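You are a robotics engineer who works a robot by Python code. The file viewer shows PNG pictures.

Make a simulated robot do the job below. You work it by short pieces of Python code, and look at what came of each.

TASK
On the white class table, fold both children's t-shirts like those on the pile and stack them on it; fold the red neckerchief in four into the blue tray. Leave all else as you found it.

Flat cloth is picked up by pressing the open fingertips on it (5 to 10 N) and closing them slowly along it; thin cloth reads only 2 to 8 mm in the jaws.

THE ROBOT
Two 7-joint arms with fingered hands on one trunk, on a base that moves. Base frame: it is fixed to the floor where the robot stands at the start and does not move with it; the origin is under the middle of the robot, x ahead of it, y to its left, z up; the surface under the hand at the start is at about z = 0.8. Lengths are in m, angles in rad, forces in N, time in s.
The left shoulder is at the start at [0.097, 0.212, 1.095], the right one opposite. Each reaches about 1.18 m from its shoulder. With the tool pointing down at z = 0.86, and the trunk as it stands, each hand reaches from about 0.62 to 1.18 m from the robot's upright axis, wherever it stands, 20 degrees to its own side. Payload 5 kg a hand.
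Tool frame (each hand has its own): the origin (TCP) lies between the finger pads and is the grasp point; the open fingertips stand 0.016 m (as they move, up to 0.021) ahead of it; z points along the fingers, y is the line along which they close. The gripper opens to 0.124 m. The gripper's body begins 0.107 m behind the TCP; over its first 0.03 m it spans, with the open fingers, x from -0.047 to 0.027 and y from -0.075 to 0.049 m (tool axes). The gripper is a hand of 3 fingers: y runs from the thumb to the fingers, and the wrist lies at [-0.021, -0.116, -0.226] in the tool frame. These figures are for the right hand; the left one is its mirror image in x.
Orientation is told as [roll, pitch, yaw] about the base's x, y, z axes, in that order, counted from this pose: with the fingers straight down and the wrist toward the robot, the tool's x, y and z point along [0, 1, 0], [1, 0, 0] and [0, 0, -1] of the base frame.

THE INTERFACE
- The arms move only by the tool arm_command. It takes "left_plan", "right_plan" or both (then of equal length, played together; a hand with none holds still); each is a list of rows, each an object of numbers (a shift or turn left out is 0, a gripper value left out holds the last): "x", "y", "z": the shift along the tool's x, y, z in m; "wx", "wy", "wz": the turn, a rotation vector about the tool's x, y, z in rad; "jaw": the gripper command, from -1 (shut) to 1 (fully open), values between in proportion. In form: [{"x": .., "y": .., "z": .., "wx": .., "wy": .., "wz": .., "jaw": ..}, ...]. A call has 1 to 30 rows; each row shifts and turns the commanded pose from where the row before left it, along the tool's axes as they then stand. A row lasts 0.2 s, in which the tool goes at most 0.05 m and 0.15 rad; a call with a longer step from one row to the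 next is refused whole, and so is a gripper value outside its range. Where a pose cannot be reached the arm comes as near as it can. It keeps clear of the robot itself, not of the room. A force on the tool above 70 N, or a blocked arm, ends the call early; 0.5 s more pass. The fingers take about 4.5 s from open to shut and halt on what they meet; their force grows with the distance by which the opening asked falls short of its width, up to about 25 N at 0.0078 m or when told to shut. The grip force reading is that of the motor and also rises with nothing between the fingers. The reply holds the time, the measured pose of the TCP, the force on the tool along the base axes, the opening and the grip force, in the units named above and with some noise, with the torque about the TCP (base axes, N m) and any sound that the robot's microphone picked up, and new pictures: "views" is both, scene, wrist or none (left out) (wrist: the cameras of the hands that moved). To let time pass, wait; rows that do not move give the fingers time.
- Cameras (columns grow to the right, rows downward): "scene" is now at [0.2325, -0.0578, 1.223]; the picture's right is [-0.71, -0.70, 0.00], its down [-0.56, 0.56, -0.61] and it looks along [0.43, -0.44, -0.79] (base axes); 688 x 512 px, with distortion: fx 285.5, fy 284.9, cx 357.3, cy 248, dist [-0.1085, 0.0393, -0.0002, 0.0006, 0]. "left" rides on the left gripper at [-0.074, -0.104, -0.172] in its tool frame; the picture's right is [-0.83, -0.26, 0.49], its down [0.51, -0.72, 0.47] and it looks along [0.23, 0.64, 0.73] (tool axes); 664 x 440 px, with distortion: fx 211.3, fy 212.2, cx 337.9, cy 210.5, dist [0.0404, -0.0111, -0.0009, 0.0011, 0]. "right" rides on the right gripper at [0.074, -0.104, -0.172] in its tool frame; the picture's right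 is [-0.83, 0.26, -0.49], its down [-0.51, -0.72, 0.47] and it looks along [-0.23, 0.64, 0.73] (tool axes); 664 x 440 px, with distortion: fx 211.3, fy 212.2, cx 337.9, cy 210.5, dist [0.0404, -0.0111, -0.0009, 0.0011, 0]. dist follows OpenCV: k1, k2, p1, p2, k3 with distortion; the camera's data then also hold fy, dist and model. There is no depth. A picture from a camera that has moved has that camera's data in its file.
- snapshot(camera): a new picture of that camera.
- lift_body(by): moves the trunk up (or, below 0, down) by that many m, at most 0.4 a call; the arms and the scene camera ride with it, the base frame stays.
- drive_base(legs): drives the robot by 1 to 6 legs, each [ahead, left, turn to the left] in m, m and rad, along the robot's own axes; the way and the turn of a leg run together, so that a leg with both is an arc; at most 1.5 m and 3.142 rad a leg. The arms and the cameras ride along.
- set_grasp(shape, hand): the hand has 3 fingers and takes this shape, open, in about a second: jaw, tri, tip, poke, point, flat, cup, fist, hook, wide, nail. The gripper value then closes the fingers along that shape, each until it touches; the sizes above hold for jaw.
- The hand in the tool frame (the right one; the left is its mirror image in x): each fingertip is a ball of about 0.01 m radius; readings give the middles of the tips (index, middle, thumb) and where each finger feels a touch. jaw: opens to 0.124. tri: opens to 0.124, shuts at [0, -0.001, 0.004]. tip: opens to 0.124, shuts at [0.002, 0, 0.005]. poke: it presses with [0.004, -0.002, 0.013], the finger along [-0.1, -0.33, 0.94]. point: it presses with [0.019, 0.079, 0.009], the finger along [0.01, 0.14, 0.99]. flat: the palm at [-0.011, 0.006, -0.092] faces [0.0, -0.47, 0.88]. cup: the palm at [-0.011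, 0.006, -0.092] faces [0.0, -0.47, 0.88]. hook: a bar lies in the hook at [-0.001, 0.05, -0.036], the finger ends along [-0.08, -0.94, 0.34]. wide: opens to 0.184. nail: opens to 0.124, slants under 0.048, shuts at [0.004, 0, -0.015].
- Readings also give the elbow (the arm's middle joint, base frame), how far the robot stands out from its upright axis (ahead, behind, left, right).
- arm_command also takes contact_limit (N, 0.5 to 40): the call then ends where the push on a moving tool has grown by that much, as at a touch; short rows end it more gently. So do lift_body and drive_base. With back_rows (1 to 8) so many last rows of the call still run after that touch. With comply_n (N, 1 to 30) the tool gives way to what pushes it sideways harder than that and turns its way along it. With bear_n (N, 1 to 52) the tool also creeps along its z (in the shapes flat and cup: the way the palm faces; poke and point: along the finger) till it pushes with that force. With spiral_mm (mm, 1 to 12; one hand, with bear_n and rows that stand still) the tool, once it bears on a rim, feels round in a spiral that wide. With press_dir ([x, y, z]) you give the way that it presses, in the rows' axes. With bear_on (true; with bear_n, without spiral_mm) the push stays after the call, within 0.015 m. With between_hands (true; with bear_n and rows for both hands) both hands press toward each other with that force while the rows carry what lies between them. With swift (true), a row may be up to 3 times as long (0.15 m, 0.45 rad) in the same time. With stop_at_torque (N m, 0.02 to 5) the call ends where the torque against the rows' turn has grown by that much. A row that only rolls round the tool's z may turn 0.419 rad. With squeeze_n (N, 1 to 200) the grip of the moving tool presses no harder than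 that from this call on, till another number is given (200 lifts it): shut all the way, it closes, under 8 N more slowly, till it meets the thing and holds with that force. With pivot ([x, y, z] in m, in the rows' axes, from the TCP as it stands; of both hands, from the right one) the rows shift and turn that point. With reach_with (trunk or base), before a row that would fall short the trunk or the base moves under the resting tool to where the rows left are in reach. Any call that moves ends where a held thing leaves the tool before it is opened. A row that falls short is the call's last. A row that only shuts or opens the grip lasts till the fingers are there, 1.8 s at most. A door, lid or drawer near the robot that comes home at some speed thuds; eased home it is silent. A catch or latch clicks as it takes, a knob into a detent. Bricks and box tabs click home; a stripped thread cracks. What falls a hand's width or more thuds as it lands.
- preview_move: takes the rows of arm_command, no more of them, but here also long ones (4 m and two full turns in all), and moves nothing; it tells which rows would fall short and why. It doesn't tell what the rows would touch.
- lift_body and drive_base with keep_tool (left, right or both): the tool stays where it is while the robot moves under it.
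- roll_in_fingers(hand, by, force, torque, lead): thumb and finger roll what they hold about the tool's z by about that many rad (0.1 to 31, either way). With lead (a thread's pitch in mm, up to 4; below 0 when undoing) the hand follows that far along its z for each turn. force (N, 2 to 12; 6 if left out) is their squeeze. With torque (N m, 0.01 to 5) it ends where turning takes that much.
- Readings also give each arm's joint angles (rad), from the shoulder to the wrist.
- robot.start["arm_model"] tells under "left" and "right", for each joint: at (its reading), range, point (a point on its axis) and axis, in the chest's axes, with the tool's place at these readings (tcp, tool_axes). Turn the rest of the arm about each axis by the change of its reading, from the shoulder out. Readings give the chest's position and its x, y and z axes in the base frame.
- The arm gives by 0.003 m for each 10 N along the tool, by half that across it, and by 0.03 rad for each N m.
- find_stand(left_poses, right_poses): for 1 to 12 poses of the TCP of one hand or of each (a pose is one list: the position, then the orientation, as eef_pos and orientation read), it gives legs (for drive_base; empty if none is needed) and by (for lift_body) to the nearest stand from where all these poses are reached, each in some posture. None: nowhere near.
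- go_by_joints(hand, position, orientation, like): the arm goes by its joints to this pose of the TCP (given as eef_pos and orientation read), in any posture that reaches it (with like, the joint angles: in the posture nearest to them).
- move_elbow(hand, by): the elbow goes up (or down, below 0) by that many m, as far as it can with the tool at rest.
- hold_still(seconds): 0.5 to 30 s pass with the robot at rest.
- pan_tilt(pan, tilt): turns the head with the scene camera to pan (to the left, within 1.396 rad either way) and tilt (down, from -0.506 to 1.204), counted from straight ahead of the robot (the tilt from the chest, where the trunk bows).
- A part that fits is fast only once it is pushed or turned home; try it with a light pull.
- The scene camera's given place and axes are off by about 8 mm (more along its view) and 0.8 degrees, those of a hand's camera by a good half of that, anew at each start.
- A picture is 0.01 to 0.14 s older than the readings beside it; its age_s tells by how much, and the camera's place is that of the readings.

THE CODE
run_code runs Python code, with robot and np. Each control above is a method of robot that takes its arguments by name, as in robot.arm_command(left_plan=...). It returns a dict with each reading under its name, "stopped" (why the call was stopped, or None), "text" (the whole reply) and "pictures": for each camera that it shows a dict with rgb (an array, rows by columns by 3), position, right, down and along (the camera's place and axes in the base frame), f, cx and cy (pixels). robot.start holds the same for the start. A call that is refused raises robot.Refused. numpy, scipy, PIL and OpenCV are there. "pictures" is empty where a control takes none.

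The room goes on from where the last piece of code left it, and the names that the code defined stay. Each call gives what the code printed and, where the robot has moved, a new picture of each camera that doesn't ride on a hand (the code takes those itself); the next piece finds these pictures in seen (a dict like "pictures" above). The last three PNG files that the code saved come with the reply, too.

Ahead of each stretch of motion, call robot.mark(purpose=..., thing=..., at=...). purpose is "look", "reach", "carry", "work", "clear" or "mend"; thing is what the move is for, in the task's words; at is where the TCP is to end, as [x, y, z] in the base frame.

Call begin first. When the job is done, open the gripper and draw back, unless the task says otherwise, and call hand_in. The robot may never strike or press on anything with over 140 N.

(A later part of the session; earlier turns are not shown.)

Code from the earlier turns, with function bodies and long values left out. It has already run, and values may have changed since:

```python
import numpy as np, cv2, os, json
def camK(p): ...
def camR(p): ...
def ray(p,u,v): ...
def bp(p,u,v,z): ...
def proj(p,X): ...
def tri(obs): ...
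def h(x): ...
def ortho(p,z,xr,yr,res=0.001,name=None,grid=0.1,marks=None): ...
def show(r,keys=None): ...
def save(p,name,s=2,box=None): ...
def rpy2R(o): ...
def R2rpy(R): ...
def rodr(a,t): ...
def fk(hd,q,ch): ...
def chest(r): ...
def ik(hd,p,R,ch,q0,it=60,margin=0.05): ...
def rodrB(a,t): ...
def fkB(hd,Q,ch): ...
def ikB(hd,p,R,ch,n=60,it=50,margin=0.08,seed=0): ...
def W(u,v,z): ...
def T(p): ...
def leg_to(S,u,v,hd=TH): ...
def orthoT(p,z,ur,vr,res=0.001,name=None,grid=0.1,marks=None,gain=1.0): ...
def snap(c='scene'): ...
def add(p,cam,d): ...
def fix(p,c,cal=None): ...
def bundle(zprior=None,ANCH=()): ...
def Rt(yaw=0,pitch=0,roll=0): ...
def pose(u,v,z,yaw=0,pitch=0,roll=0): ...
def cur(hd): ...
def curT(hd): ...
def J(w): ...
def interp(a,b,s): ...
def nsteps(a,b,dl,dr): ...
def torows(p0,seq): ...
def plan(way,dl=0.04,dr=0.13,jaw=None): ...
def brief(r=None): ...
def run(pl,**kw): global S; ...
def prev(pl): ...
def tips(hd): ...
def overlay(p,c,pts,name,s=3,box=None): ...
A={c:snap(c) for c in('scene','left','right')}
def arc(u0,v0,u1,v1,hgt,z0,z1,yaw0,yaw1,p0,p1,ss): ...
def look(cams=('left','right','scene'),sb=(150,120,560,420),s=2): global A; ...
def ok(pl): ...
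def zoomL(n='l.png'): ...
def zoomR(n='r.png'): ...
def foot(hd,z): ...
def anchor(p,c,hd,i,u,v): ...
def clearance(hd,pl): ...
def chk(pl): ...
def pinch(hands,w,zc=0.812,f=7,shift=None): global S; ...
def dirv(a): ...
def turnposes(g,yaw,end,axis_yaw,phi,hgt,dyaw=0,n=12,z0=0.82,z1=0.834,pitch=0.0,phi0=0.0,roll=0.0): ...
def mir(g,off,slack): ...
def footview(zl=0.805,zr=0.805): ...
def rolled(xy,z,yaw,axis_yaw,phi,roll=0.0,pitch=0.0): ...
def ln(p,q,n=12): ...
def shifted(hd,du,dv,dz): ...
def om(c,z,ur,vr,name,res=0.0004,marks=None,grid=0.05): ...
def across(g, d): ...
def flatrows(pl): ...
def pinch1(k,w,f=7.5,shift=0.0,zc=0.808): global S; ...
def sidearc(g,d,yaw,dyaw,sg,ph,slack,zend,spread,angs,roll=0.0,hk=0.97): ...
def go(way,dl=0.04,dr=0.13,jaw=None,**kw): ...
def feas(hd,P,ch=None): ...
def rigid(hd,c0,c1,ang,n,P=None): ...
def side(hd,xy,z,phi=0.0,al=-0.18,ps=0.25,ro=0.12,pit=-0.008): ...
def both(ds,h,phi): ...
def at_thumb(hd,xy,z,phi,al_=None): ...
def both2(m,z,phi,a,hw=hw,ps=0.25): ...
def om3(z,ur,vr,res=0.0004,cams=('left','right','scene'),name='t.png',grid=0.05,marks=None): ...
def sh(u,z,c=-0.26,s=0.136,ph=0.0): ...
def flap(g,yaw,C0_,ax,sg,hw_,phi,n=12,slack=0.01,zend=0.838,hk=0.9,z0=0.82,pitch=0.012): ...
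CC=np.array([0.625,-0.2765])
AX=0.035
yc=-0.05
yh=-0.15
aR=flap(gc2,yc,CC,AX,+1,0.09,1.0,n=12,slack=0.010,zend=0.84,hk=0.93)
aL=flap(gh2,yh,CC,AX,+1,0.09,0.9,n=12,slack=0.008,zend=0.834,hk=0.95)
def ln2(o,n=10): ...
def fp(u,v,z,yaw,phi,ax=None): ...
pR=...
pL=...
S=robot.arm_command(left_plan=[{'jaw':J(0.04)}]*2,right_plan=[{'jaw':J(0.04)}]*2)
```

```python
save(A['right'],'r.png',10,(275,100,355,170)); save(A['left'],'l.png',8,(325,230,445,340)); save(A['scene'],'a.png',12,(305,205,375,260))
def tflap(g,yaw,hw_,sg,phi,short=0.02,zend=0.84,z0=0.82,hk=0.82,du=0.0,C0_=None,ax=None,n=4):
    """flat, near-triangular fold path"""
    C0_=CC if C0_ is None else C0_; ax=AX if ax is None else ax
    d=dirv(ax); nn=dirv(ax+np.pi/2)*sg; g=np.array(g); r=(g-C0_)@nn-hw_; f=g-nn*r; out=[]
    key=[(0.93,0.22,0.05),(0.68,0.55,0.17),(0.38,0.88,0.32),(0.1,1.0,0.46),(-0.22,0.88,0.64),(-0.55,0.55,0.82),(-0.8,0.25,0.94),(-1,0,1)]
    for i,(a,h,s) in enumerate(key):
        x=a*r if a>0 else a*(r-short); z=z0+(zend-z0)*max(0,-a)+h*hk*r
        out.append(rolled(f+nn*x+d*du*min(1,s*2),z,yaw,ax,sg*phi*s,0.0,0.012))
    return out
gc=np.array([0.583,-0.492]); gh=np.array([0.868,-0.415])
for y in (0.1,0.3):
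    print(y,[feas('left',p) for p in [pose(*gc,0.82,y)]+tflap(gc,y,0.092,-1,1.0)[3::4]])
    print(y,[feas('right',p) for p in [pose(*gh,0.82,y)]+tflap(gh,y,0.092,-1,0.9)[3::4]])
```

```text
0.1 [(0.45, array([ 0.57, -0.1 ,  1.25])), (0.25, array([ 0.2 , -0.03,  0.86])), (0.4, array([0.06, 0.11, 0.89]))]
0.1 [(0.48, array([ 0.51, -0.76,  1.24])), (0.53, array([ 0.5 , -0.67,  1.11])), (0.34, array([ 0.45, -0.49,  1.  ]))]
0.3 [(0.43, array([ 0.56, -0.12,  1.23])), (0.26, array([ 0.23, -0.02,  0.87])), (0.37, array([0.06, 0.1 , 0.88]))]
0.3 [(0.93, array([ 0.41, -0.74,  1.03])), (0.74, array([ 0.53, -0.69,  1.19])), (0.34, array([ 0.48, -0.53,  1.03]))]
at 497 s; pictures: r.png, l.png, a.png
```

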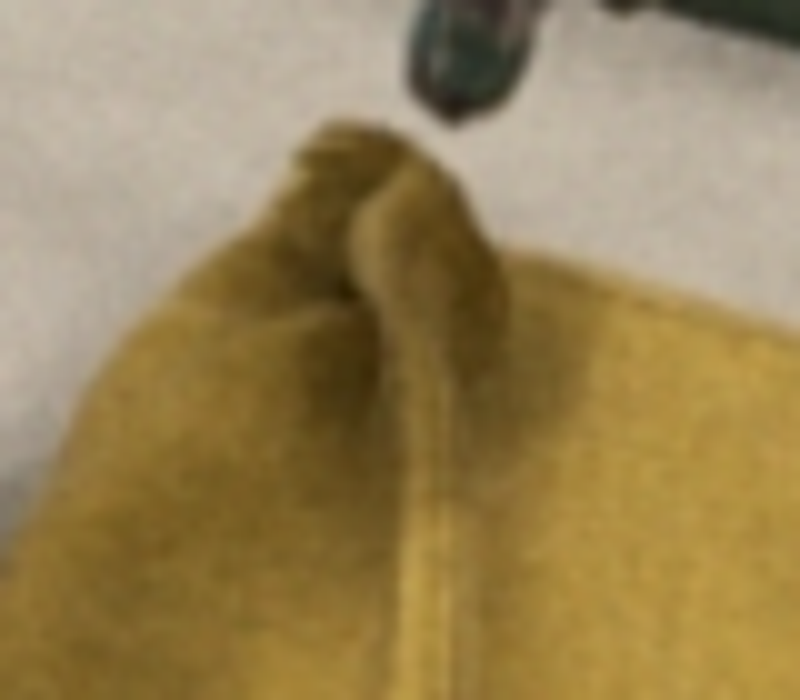

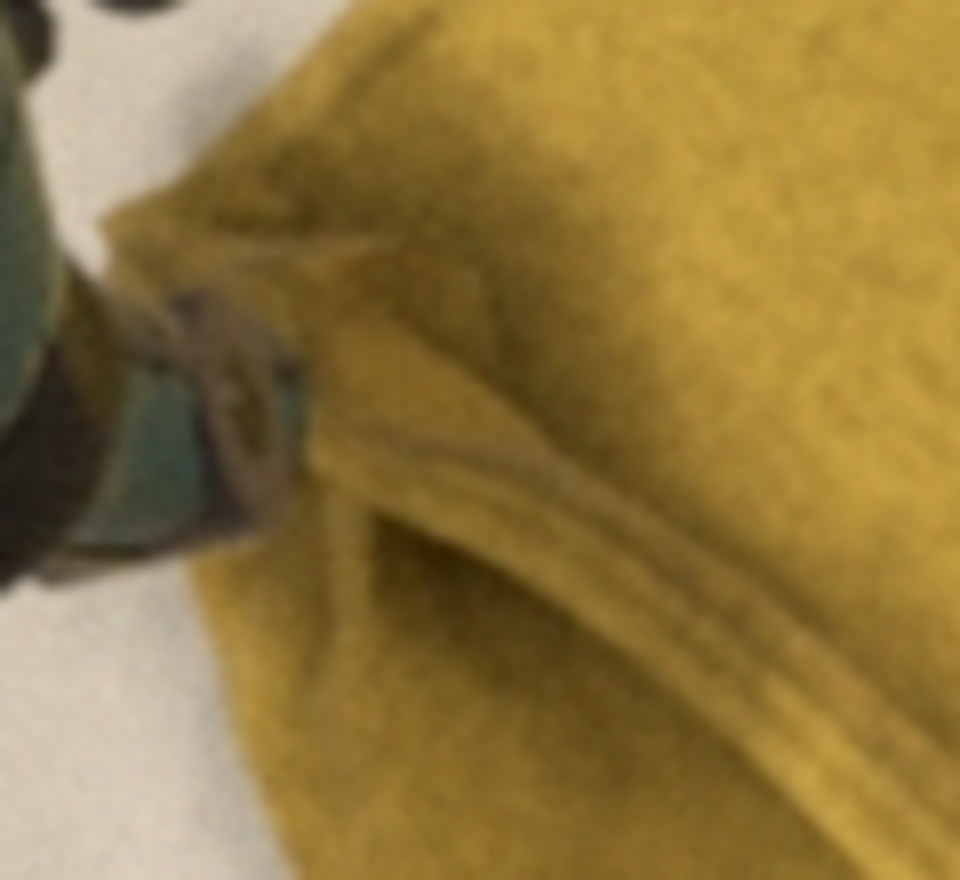

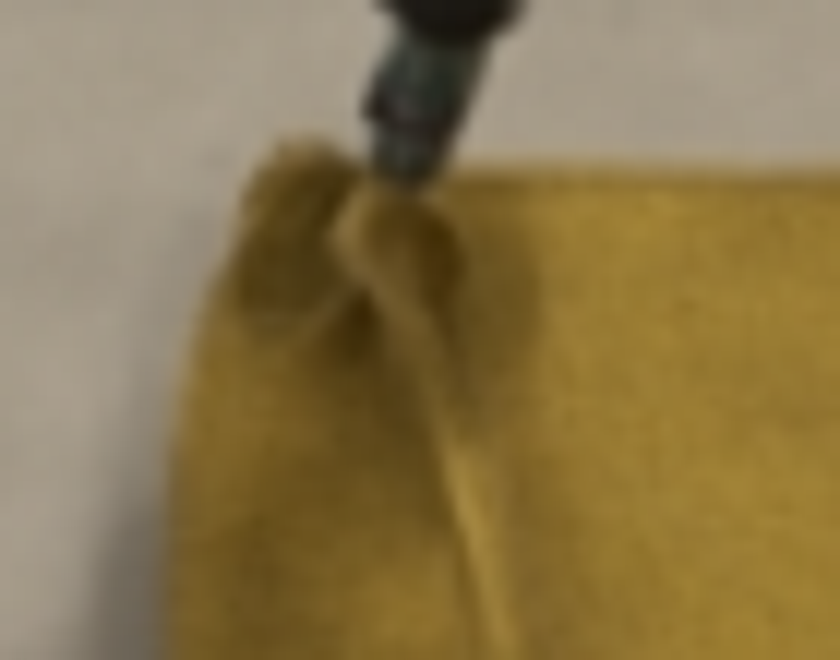

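```python
robot.mark(purpose='work',thing='yellow t-shirt',at=[float(x) for x in W(0.925,-0.285,0.828)])
go({'left':[pose(0.80,-0.21,0.868,-0.5,0.012,0.05),pose(0.79,-0.198,0.83,-0.55,0.012,0),pose(0.85,-0.225,0.828,-0.55,0.012,0),pose(0.925,-0.285,0.826,-0.55,0.012,0),pose(0.93,-0.29,0.87,-0.45,0.012,0)]},dl=[0.03,0.014,0.013,0.013,0.025])
look(['left','right'])
om3(0.81,(0.40,0.96),(-0.56,-0.14),0.0007,marks=ln2(0.095)+ln2(-0.095))
```

```text
reach True {'left': (0.101, 'palm', 'rail', 19)}
t 501.5 stopped None
  left [ 0.9298 -0.289   0.8689 -0.452   0.01    0.002 ] F [0.1, -0.4, -0.6] w 0.0403 g 0.0 elb [0.52 0.07 1.2 ]
  right [ 0.5643 -0.3403  0.8936 -0.046   0.041   0.349 ] F [0.3, -0.3, 0.2] w 0.0403 g 0.1 elb [ 0.28 -0.83  1.01]
at 501 s; pictures: scene, l.png, r.png, t.png
```

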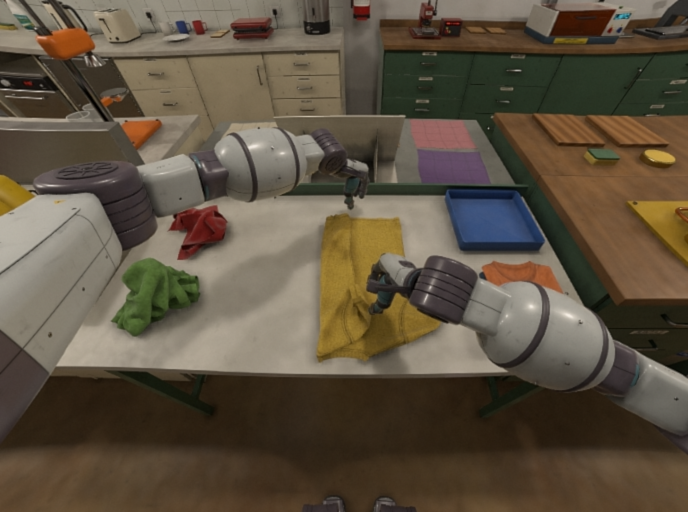

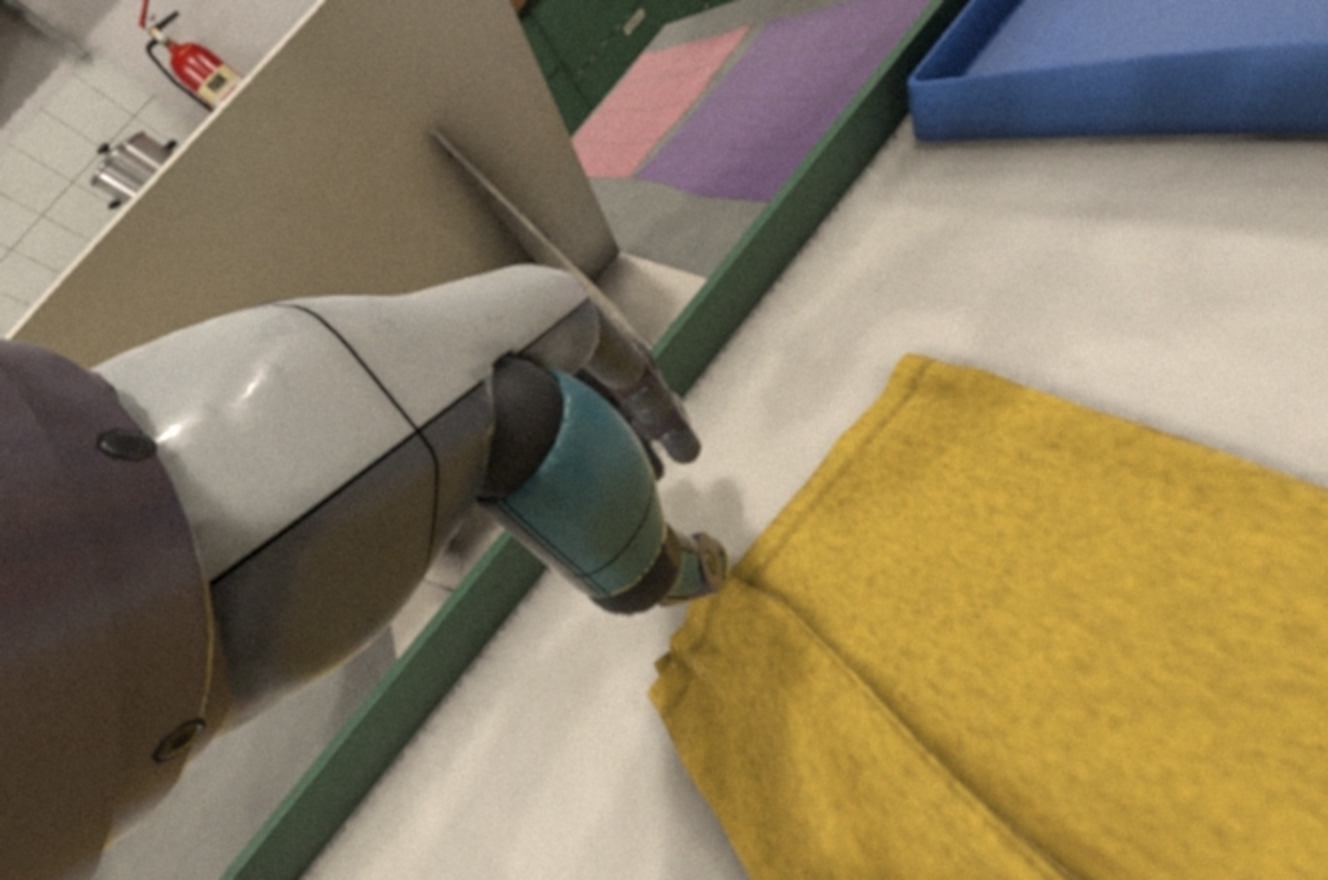

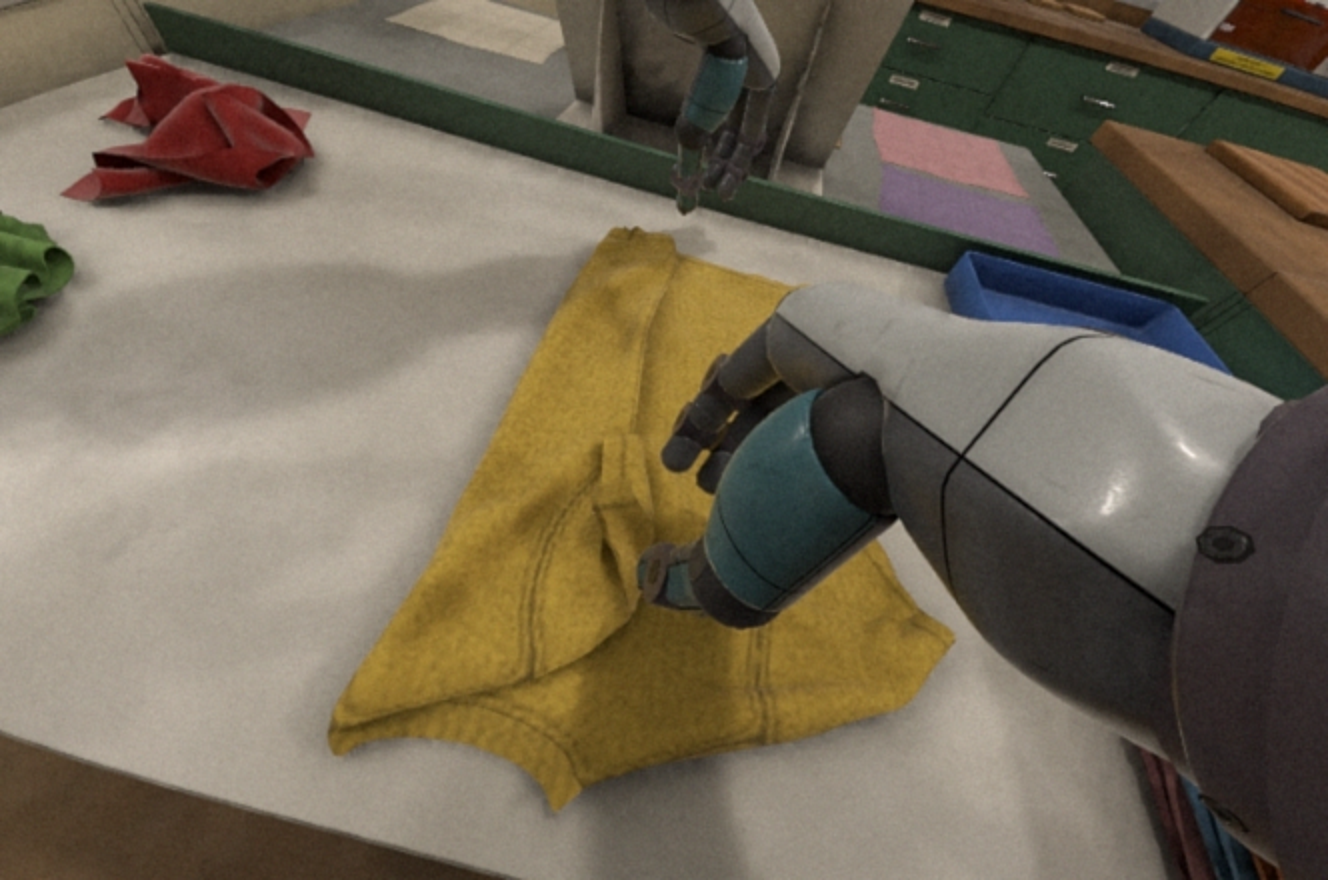

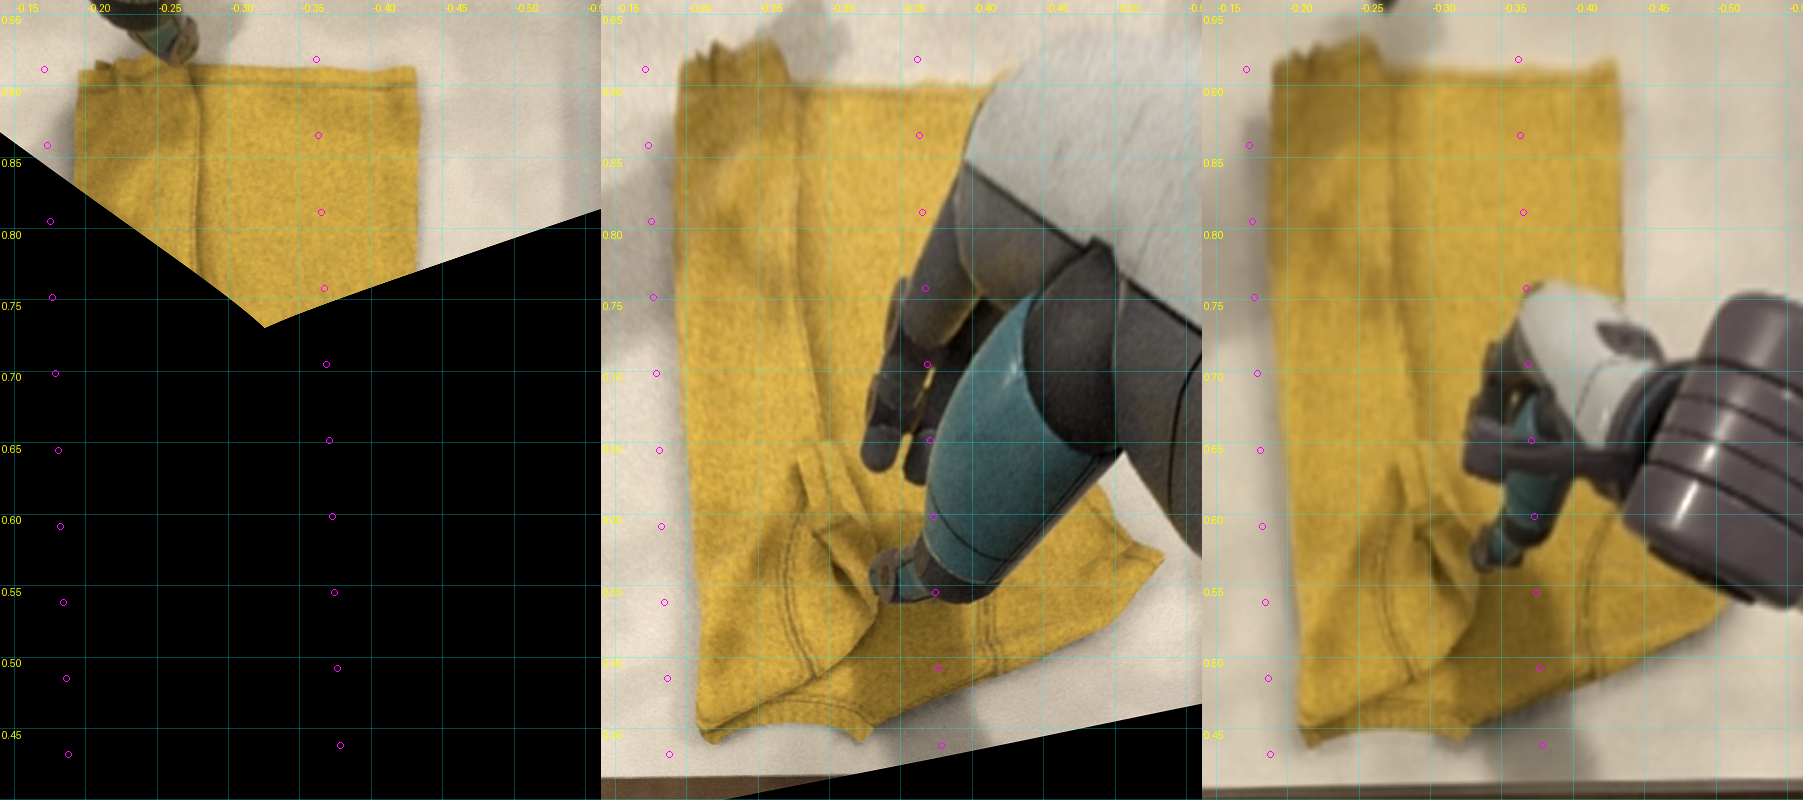

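```python
gc=np.array([0.572,-0.489]); gh=np.array([0.868,-0.416]); yc=0.1; yh=0.2
robot.mark(purpose='reach',thing='yellow t-shirt',at=[float(x) for x in W(*gc,0.82)])
way={'left':[pose(0.80,-0.20,0.90,-0.35,0.012,0),pose(0.60,-0.25,0.905,-0.1,0.012,0),pose(0.572,-0.46,0.88,yc,0.012,0),pose(*gc,0.85,yc,0.012,0)],
     'right':[pose(0.66,-0.49,0.91,0.2,0.012,0.1),pose(0.83,-0.48,0.90,0.3,0.012,0),pose(0.865,-0.425,0.87,yh,0.012,0),pose(*gh,0.85,yh,0.012,0)]}
go(way,dl=[0.04,0.04,0.04,0.015],jaw={'left':J(0.034),'right':J(0.034)})
look(['left','right'])
mk=[t[:2] for t in tips('left')]+[t[:2] for t in tips('right')]
om3(0.806,(0.44,0.96),(-0.58,-0.28),0.0006,marks=mk)
```

```text
reach True {'left': (0.123, 'palm', 'pile', 19), 'right': (0.128, 'fore', 'pile', 19)}
t 506.4 stopped None
  left [ 0.5731 -0.4898  0.8523  0.103   0.019  -0.003 ] F [0.7, -0.2, -0.5] w 0.0338 g 0.1 elb [ 0.51 -0.04  1.09]
  right [ 0.8693 -0.4164  0.8508  0.206   0.012   0.    ] F [-0.2, -0.2, 0.0] w 0.0342 g 0.1 elb [ 0.43 -0.75  1.07]
at 506 s; pictures: scene, l.png, r.png, t.png
```

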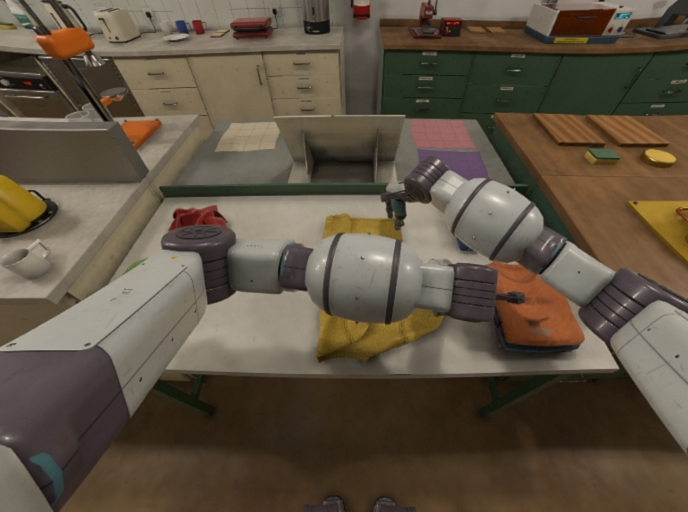

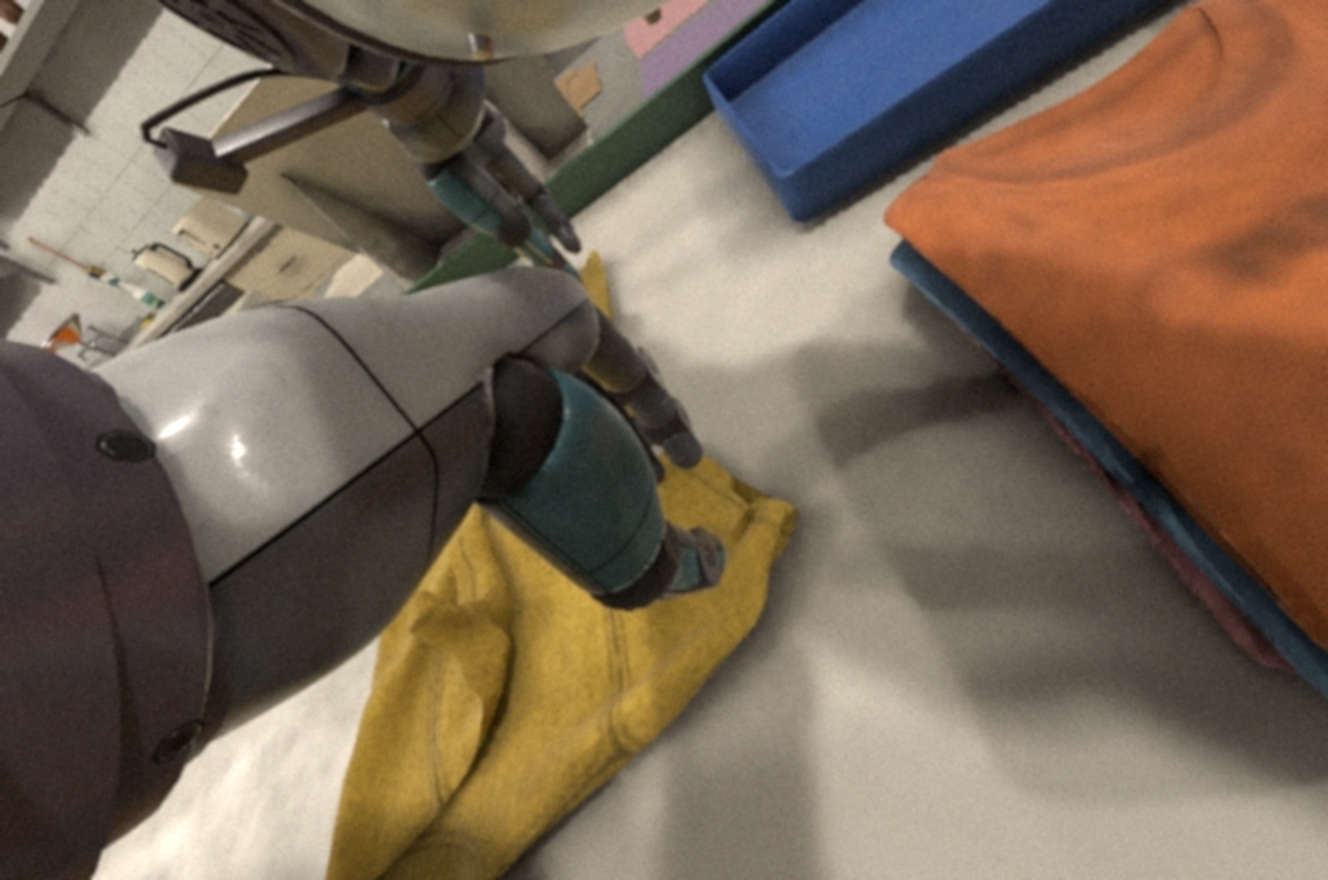

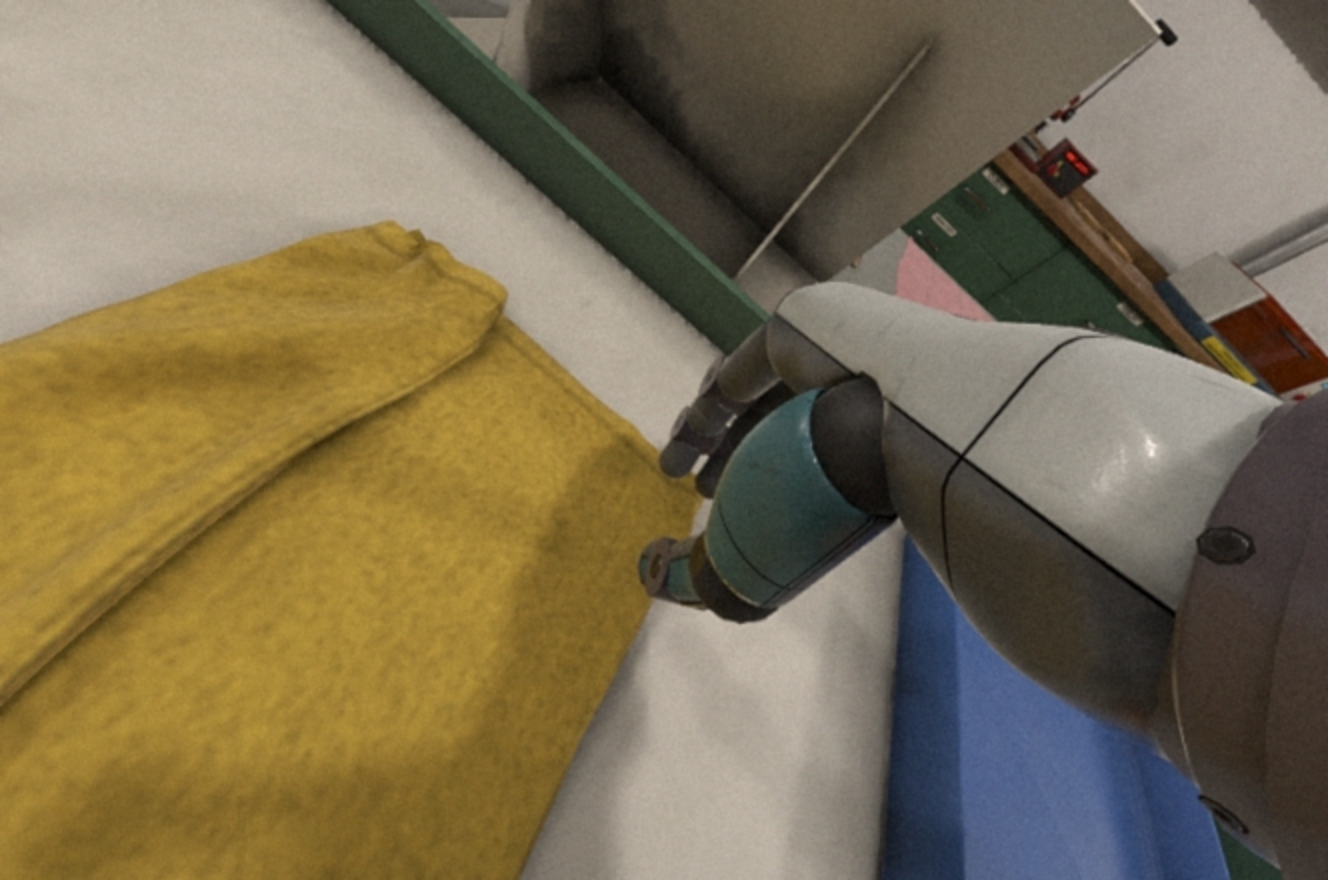

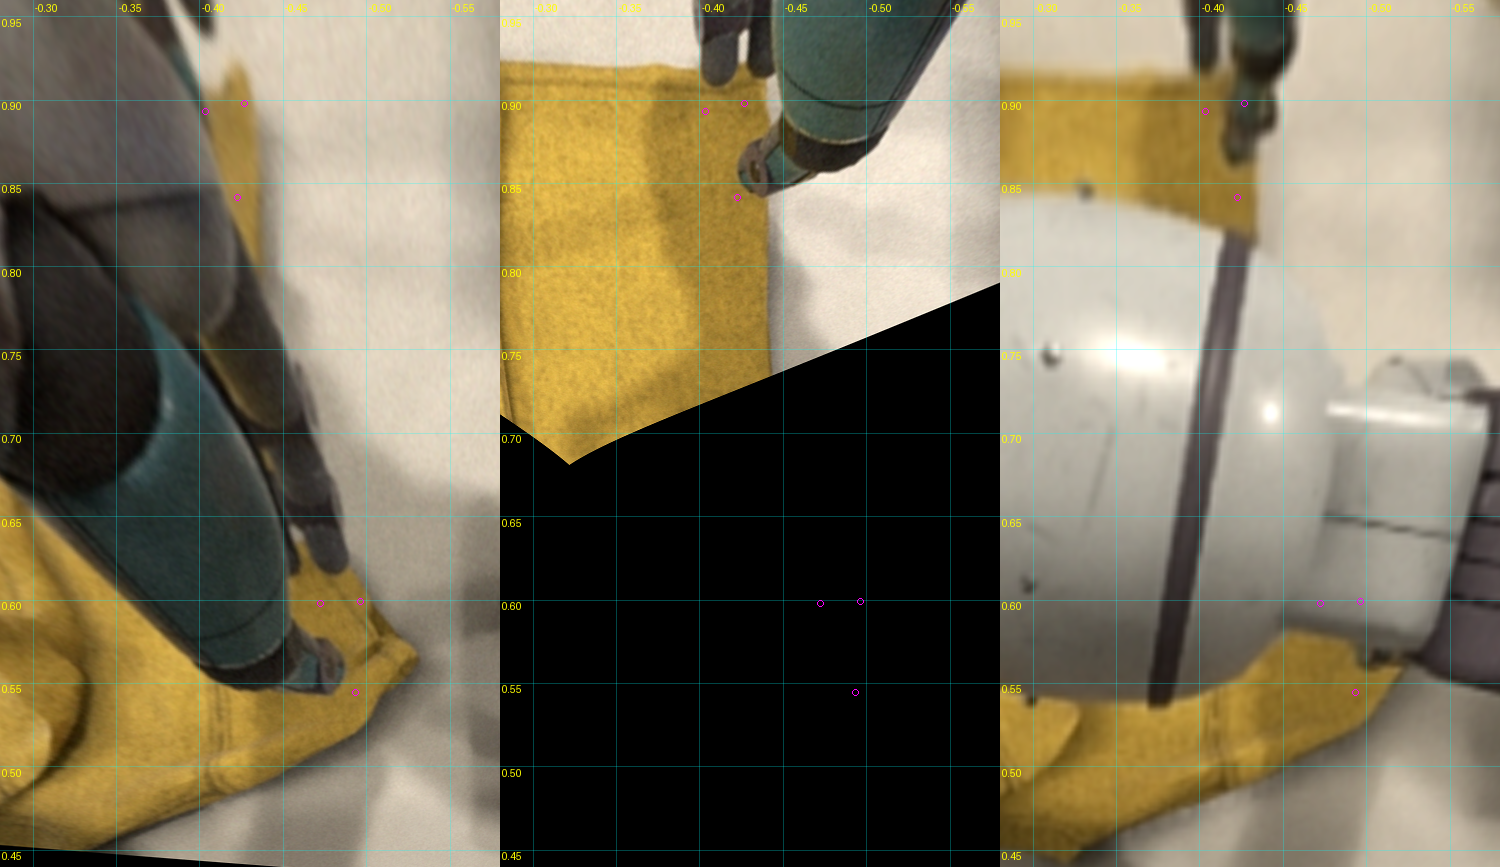

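```python
go({'left':[pose(0.570,-0.486,0.83,yc,0.012,0)],'right':[pose(0.872,-0.421,0.83,yh,0.012,0)]},dl=0.012)
pinch(['left','right'],0.034,zc=0.812,f=7)
gc2=curT('left')[:2]; gh2=curT('right')[:2]
aL=tflap(gc2,yc,0.108,-1,1.05,short=0.022,zend=0.848,du=0.014); aR=tflap(gh2,yh,0.103,-1,0.95,short=0.0,zend=0.832,hk=0.95)
print([T(p[0]).round(3) for p in aL],[T(p[0]).round(3) for p in aR])
robot.mark(purpose='work',thing='yellow t-shirt',at=[float(x) for x in aL[-1][0]])
go({'left':aL[:6],'right':aR[:6]},dl=0.022,dr=0.11)
look(['left','right'])
om3(0.808,(0.40,0.96),(-0.48,-0.14),0.0006,marks=ln2(-0.1))
```

```text
reach True {'left': (0.108, 'palm', 'table', 1), 'right': (0.108, 'palm', 'table', 1)}
t 507.3 stopped None
  left [ 0.5695 -0.4859  0.83    0.102   0.009   0.005 ] F [0.5, 0.1, -0.3] w 0.0338 g 0.0 elb [ 0.5  -0.04  1.08]
  right [ 0.8716 -0.4211  0.8302  0.197   0.011   0.    ] F [0.2, 0.2, 0.1] w 0.0342 g 0.1 elb [ 0.43 -0.75  1.06]
t 508.7 stopped stopped in row 5 (right hand): the force on the tool changed by as much as was asked; the commanded pose now lies on the row's line, as far along as the tool got
  left [ 0.5695 -0.4859  0.8195  0.102   0.009   0.005 ] F [0.4, -0.3, -0.3] w 0.0338 g 0.0 elb [ 0.5  -0.04  1.07]
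  right [ 0.8717 -0.421   0.8212  0.197   0.009  -0.    ] F [-0.3, -0.2, 1.7] w 0.0334 g 0.1 elb [ 0.42 -0.75  1.05]
t 513.7 stopped None
  left [ 0.5696 -0.4861  0.816   0.101   0.009   0.003 ] F [0.5, 0.7, 7.2] w 0.0 g 25.4 elb [ 0.5  -0.04  1.07]
  right [ 0.8712 -0.4202  0.8202  0.197   0.011   0.002 ] F [-1.9, 1.7, 6.6] w 0.0 g 24.8 elb [ 0.42 -0.75  1.05]
[array([ 0.571, -0.479,  0.838]), array([ 0.573, -0.454,  0.865]), array([ 0.576, -0.424,  0.892]), array([ 0.579, -0.396,  0.902]), array([ 0.58 , -0.369,  0.898]), array([ 0.579, -0.344,  0.88 ]), array([ 0.578, -0.324,  0.863]), array([ 0.577, -0.309,  0.848])] [array([ 0.871, -0.417,  0.83 ]), array([ 0.871, -0.404,  0.846]), array([ 0.87 , -0.39 ,  0.861]), array([ 0.87 , -0.376,  0.867]), array([ 0.869, -0.36 ,  0.864]), array([ 0.869, -0.344,  0.852]), array([ 0.868, -0.332,  0.841]), array([ 0.868, -0.322,  0.832])]
reach True {'left': (0.105, 'palm', 'table', 0), 'right': (0.095, 'palm', 'table', 11)}
t 517.3 stopped None
  left [ 0.5781 -0.3426  0.876   0.062   0.057  -0.864 ] F [0.4, -0.6, -0.2] w 0.0 g 25.0 elb [0.32 0.25 1.08]
  right [ 0.8689 -0.3434  0.8471  0.141   0.124  -0.771 ] F [0.0, 0.2, 0.2] w 0.0 g 25.1 elb [ 0.51 -0.58  1.09]
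at 517 s; pictures: scene, l.png, r.png, t.png
```

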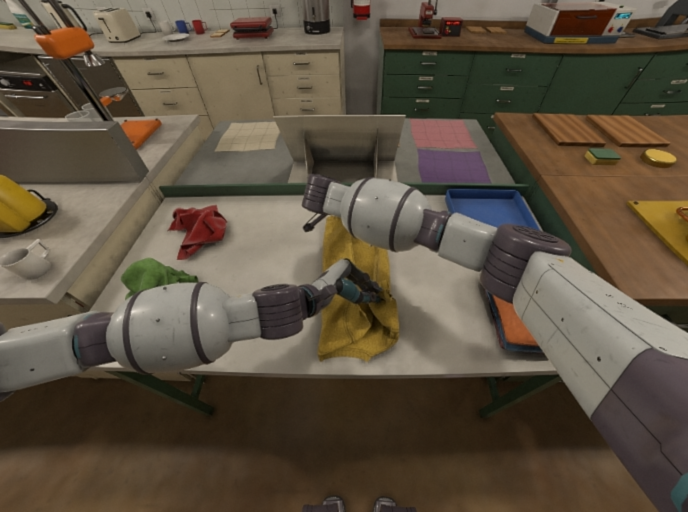

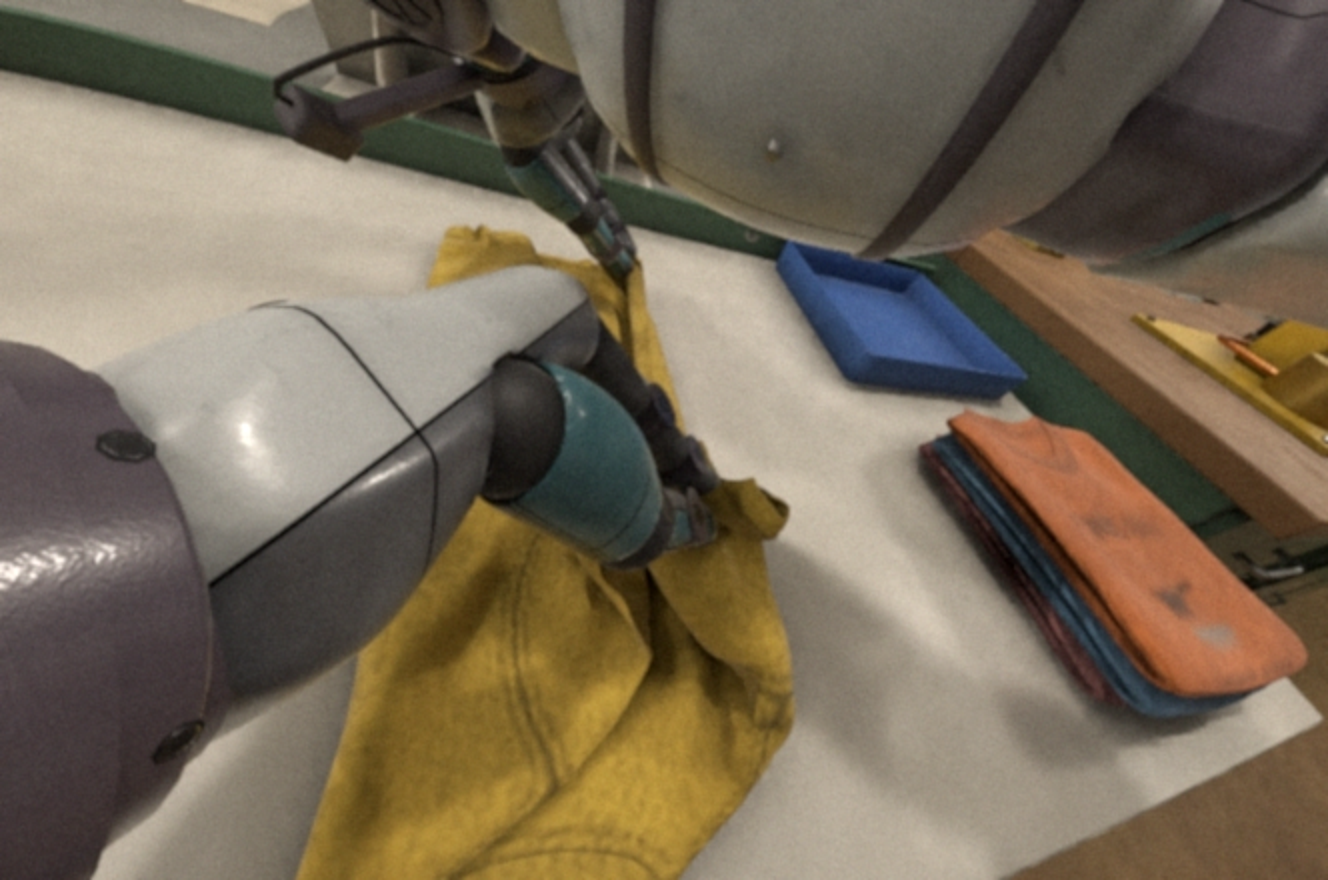

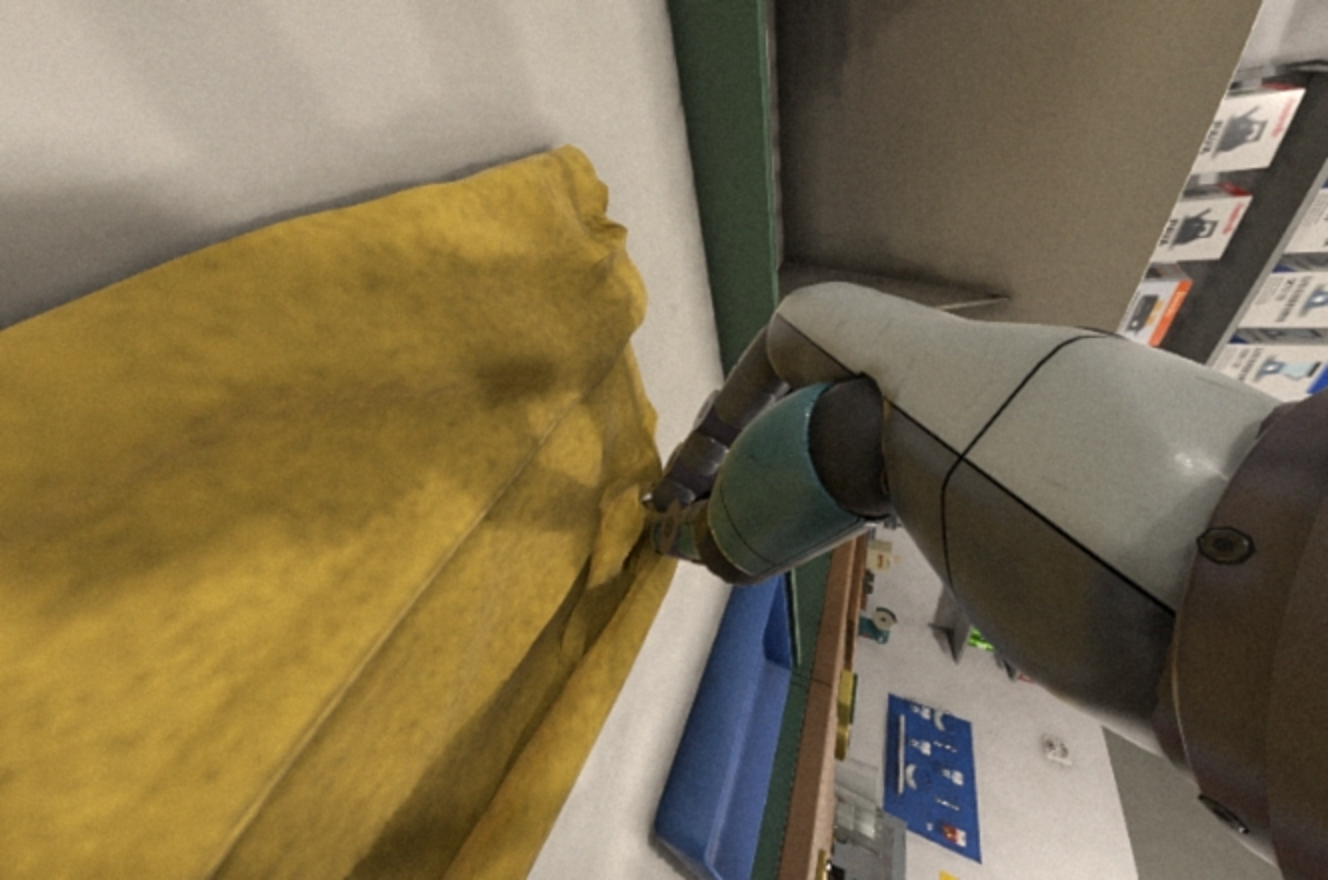

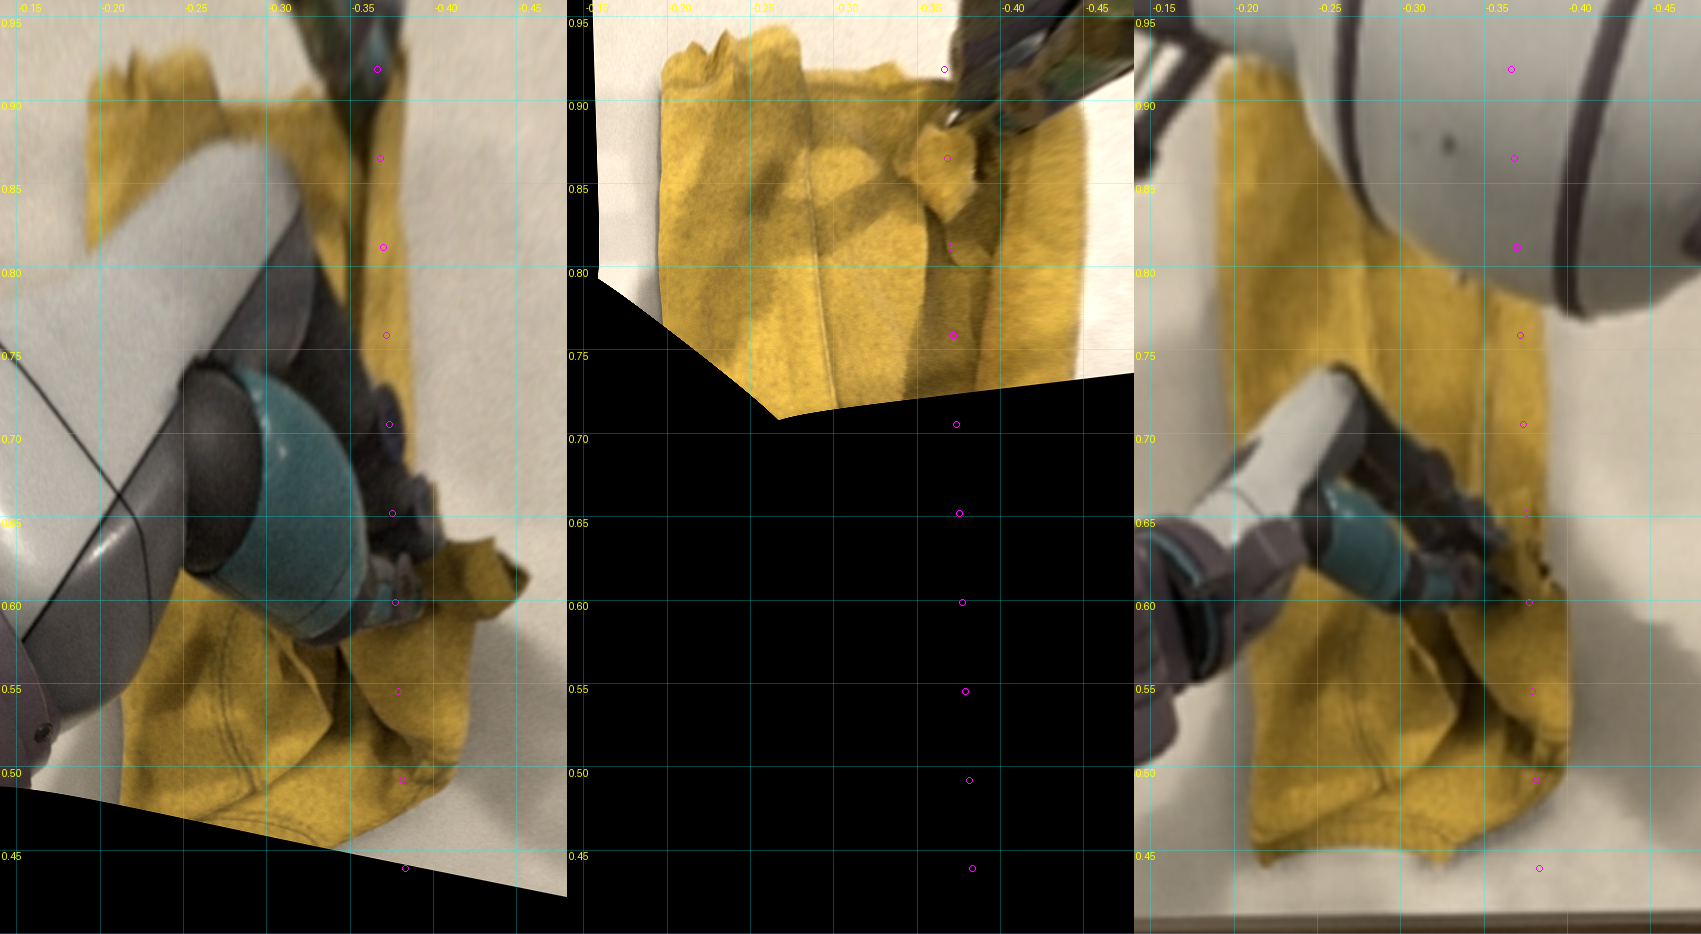

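```python
go({'left':[fp(0.575,-0.32,0.868,yc,-0.98),fp(0.571,-0.295,0.852,yc,-1.1)],'right':[fp(0.869,-0.33,0.841,yh,-0.88),fp(0.869,-0.316,0.833,yh,-0.97)]},dl=0.016,dr=0.1)
look(['left','right'])
om3(0.812,(0.40,0.96),(-0.48,-0.14),0.0006,marks=ln2(-0.1))
```

```text
reach True {'left': (0.06, 'palm', 'table', 3), 'right': (0.057, 'palm', 'table', 3)}
t 518.6 stopped None
  left [ 0.5717 -0.2952  0.8521  0.053   0.066  -1.098 ] F [1.0, -1.1, -0.3] w 0.0 g 25.2 elb [0.24 0.28 1.06]
  right [ 0.8695 -0.3171  0.8326  0.117   0.146  -0.967 ] F [-0.7, -0.1, 0.0] w 0.0 g 25.2 elb [ 0.52 -0.51  1.09]
at 519 s; pictures: scene, l.png, r.png, t.png
```

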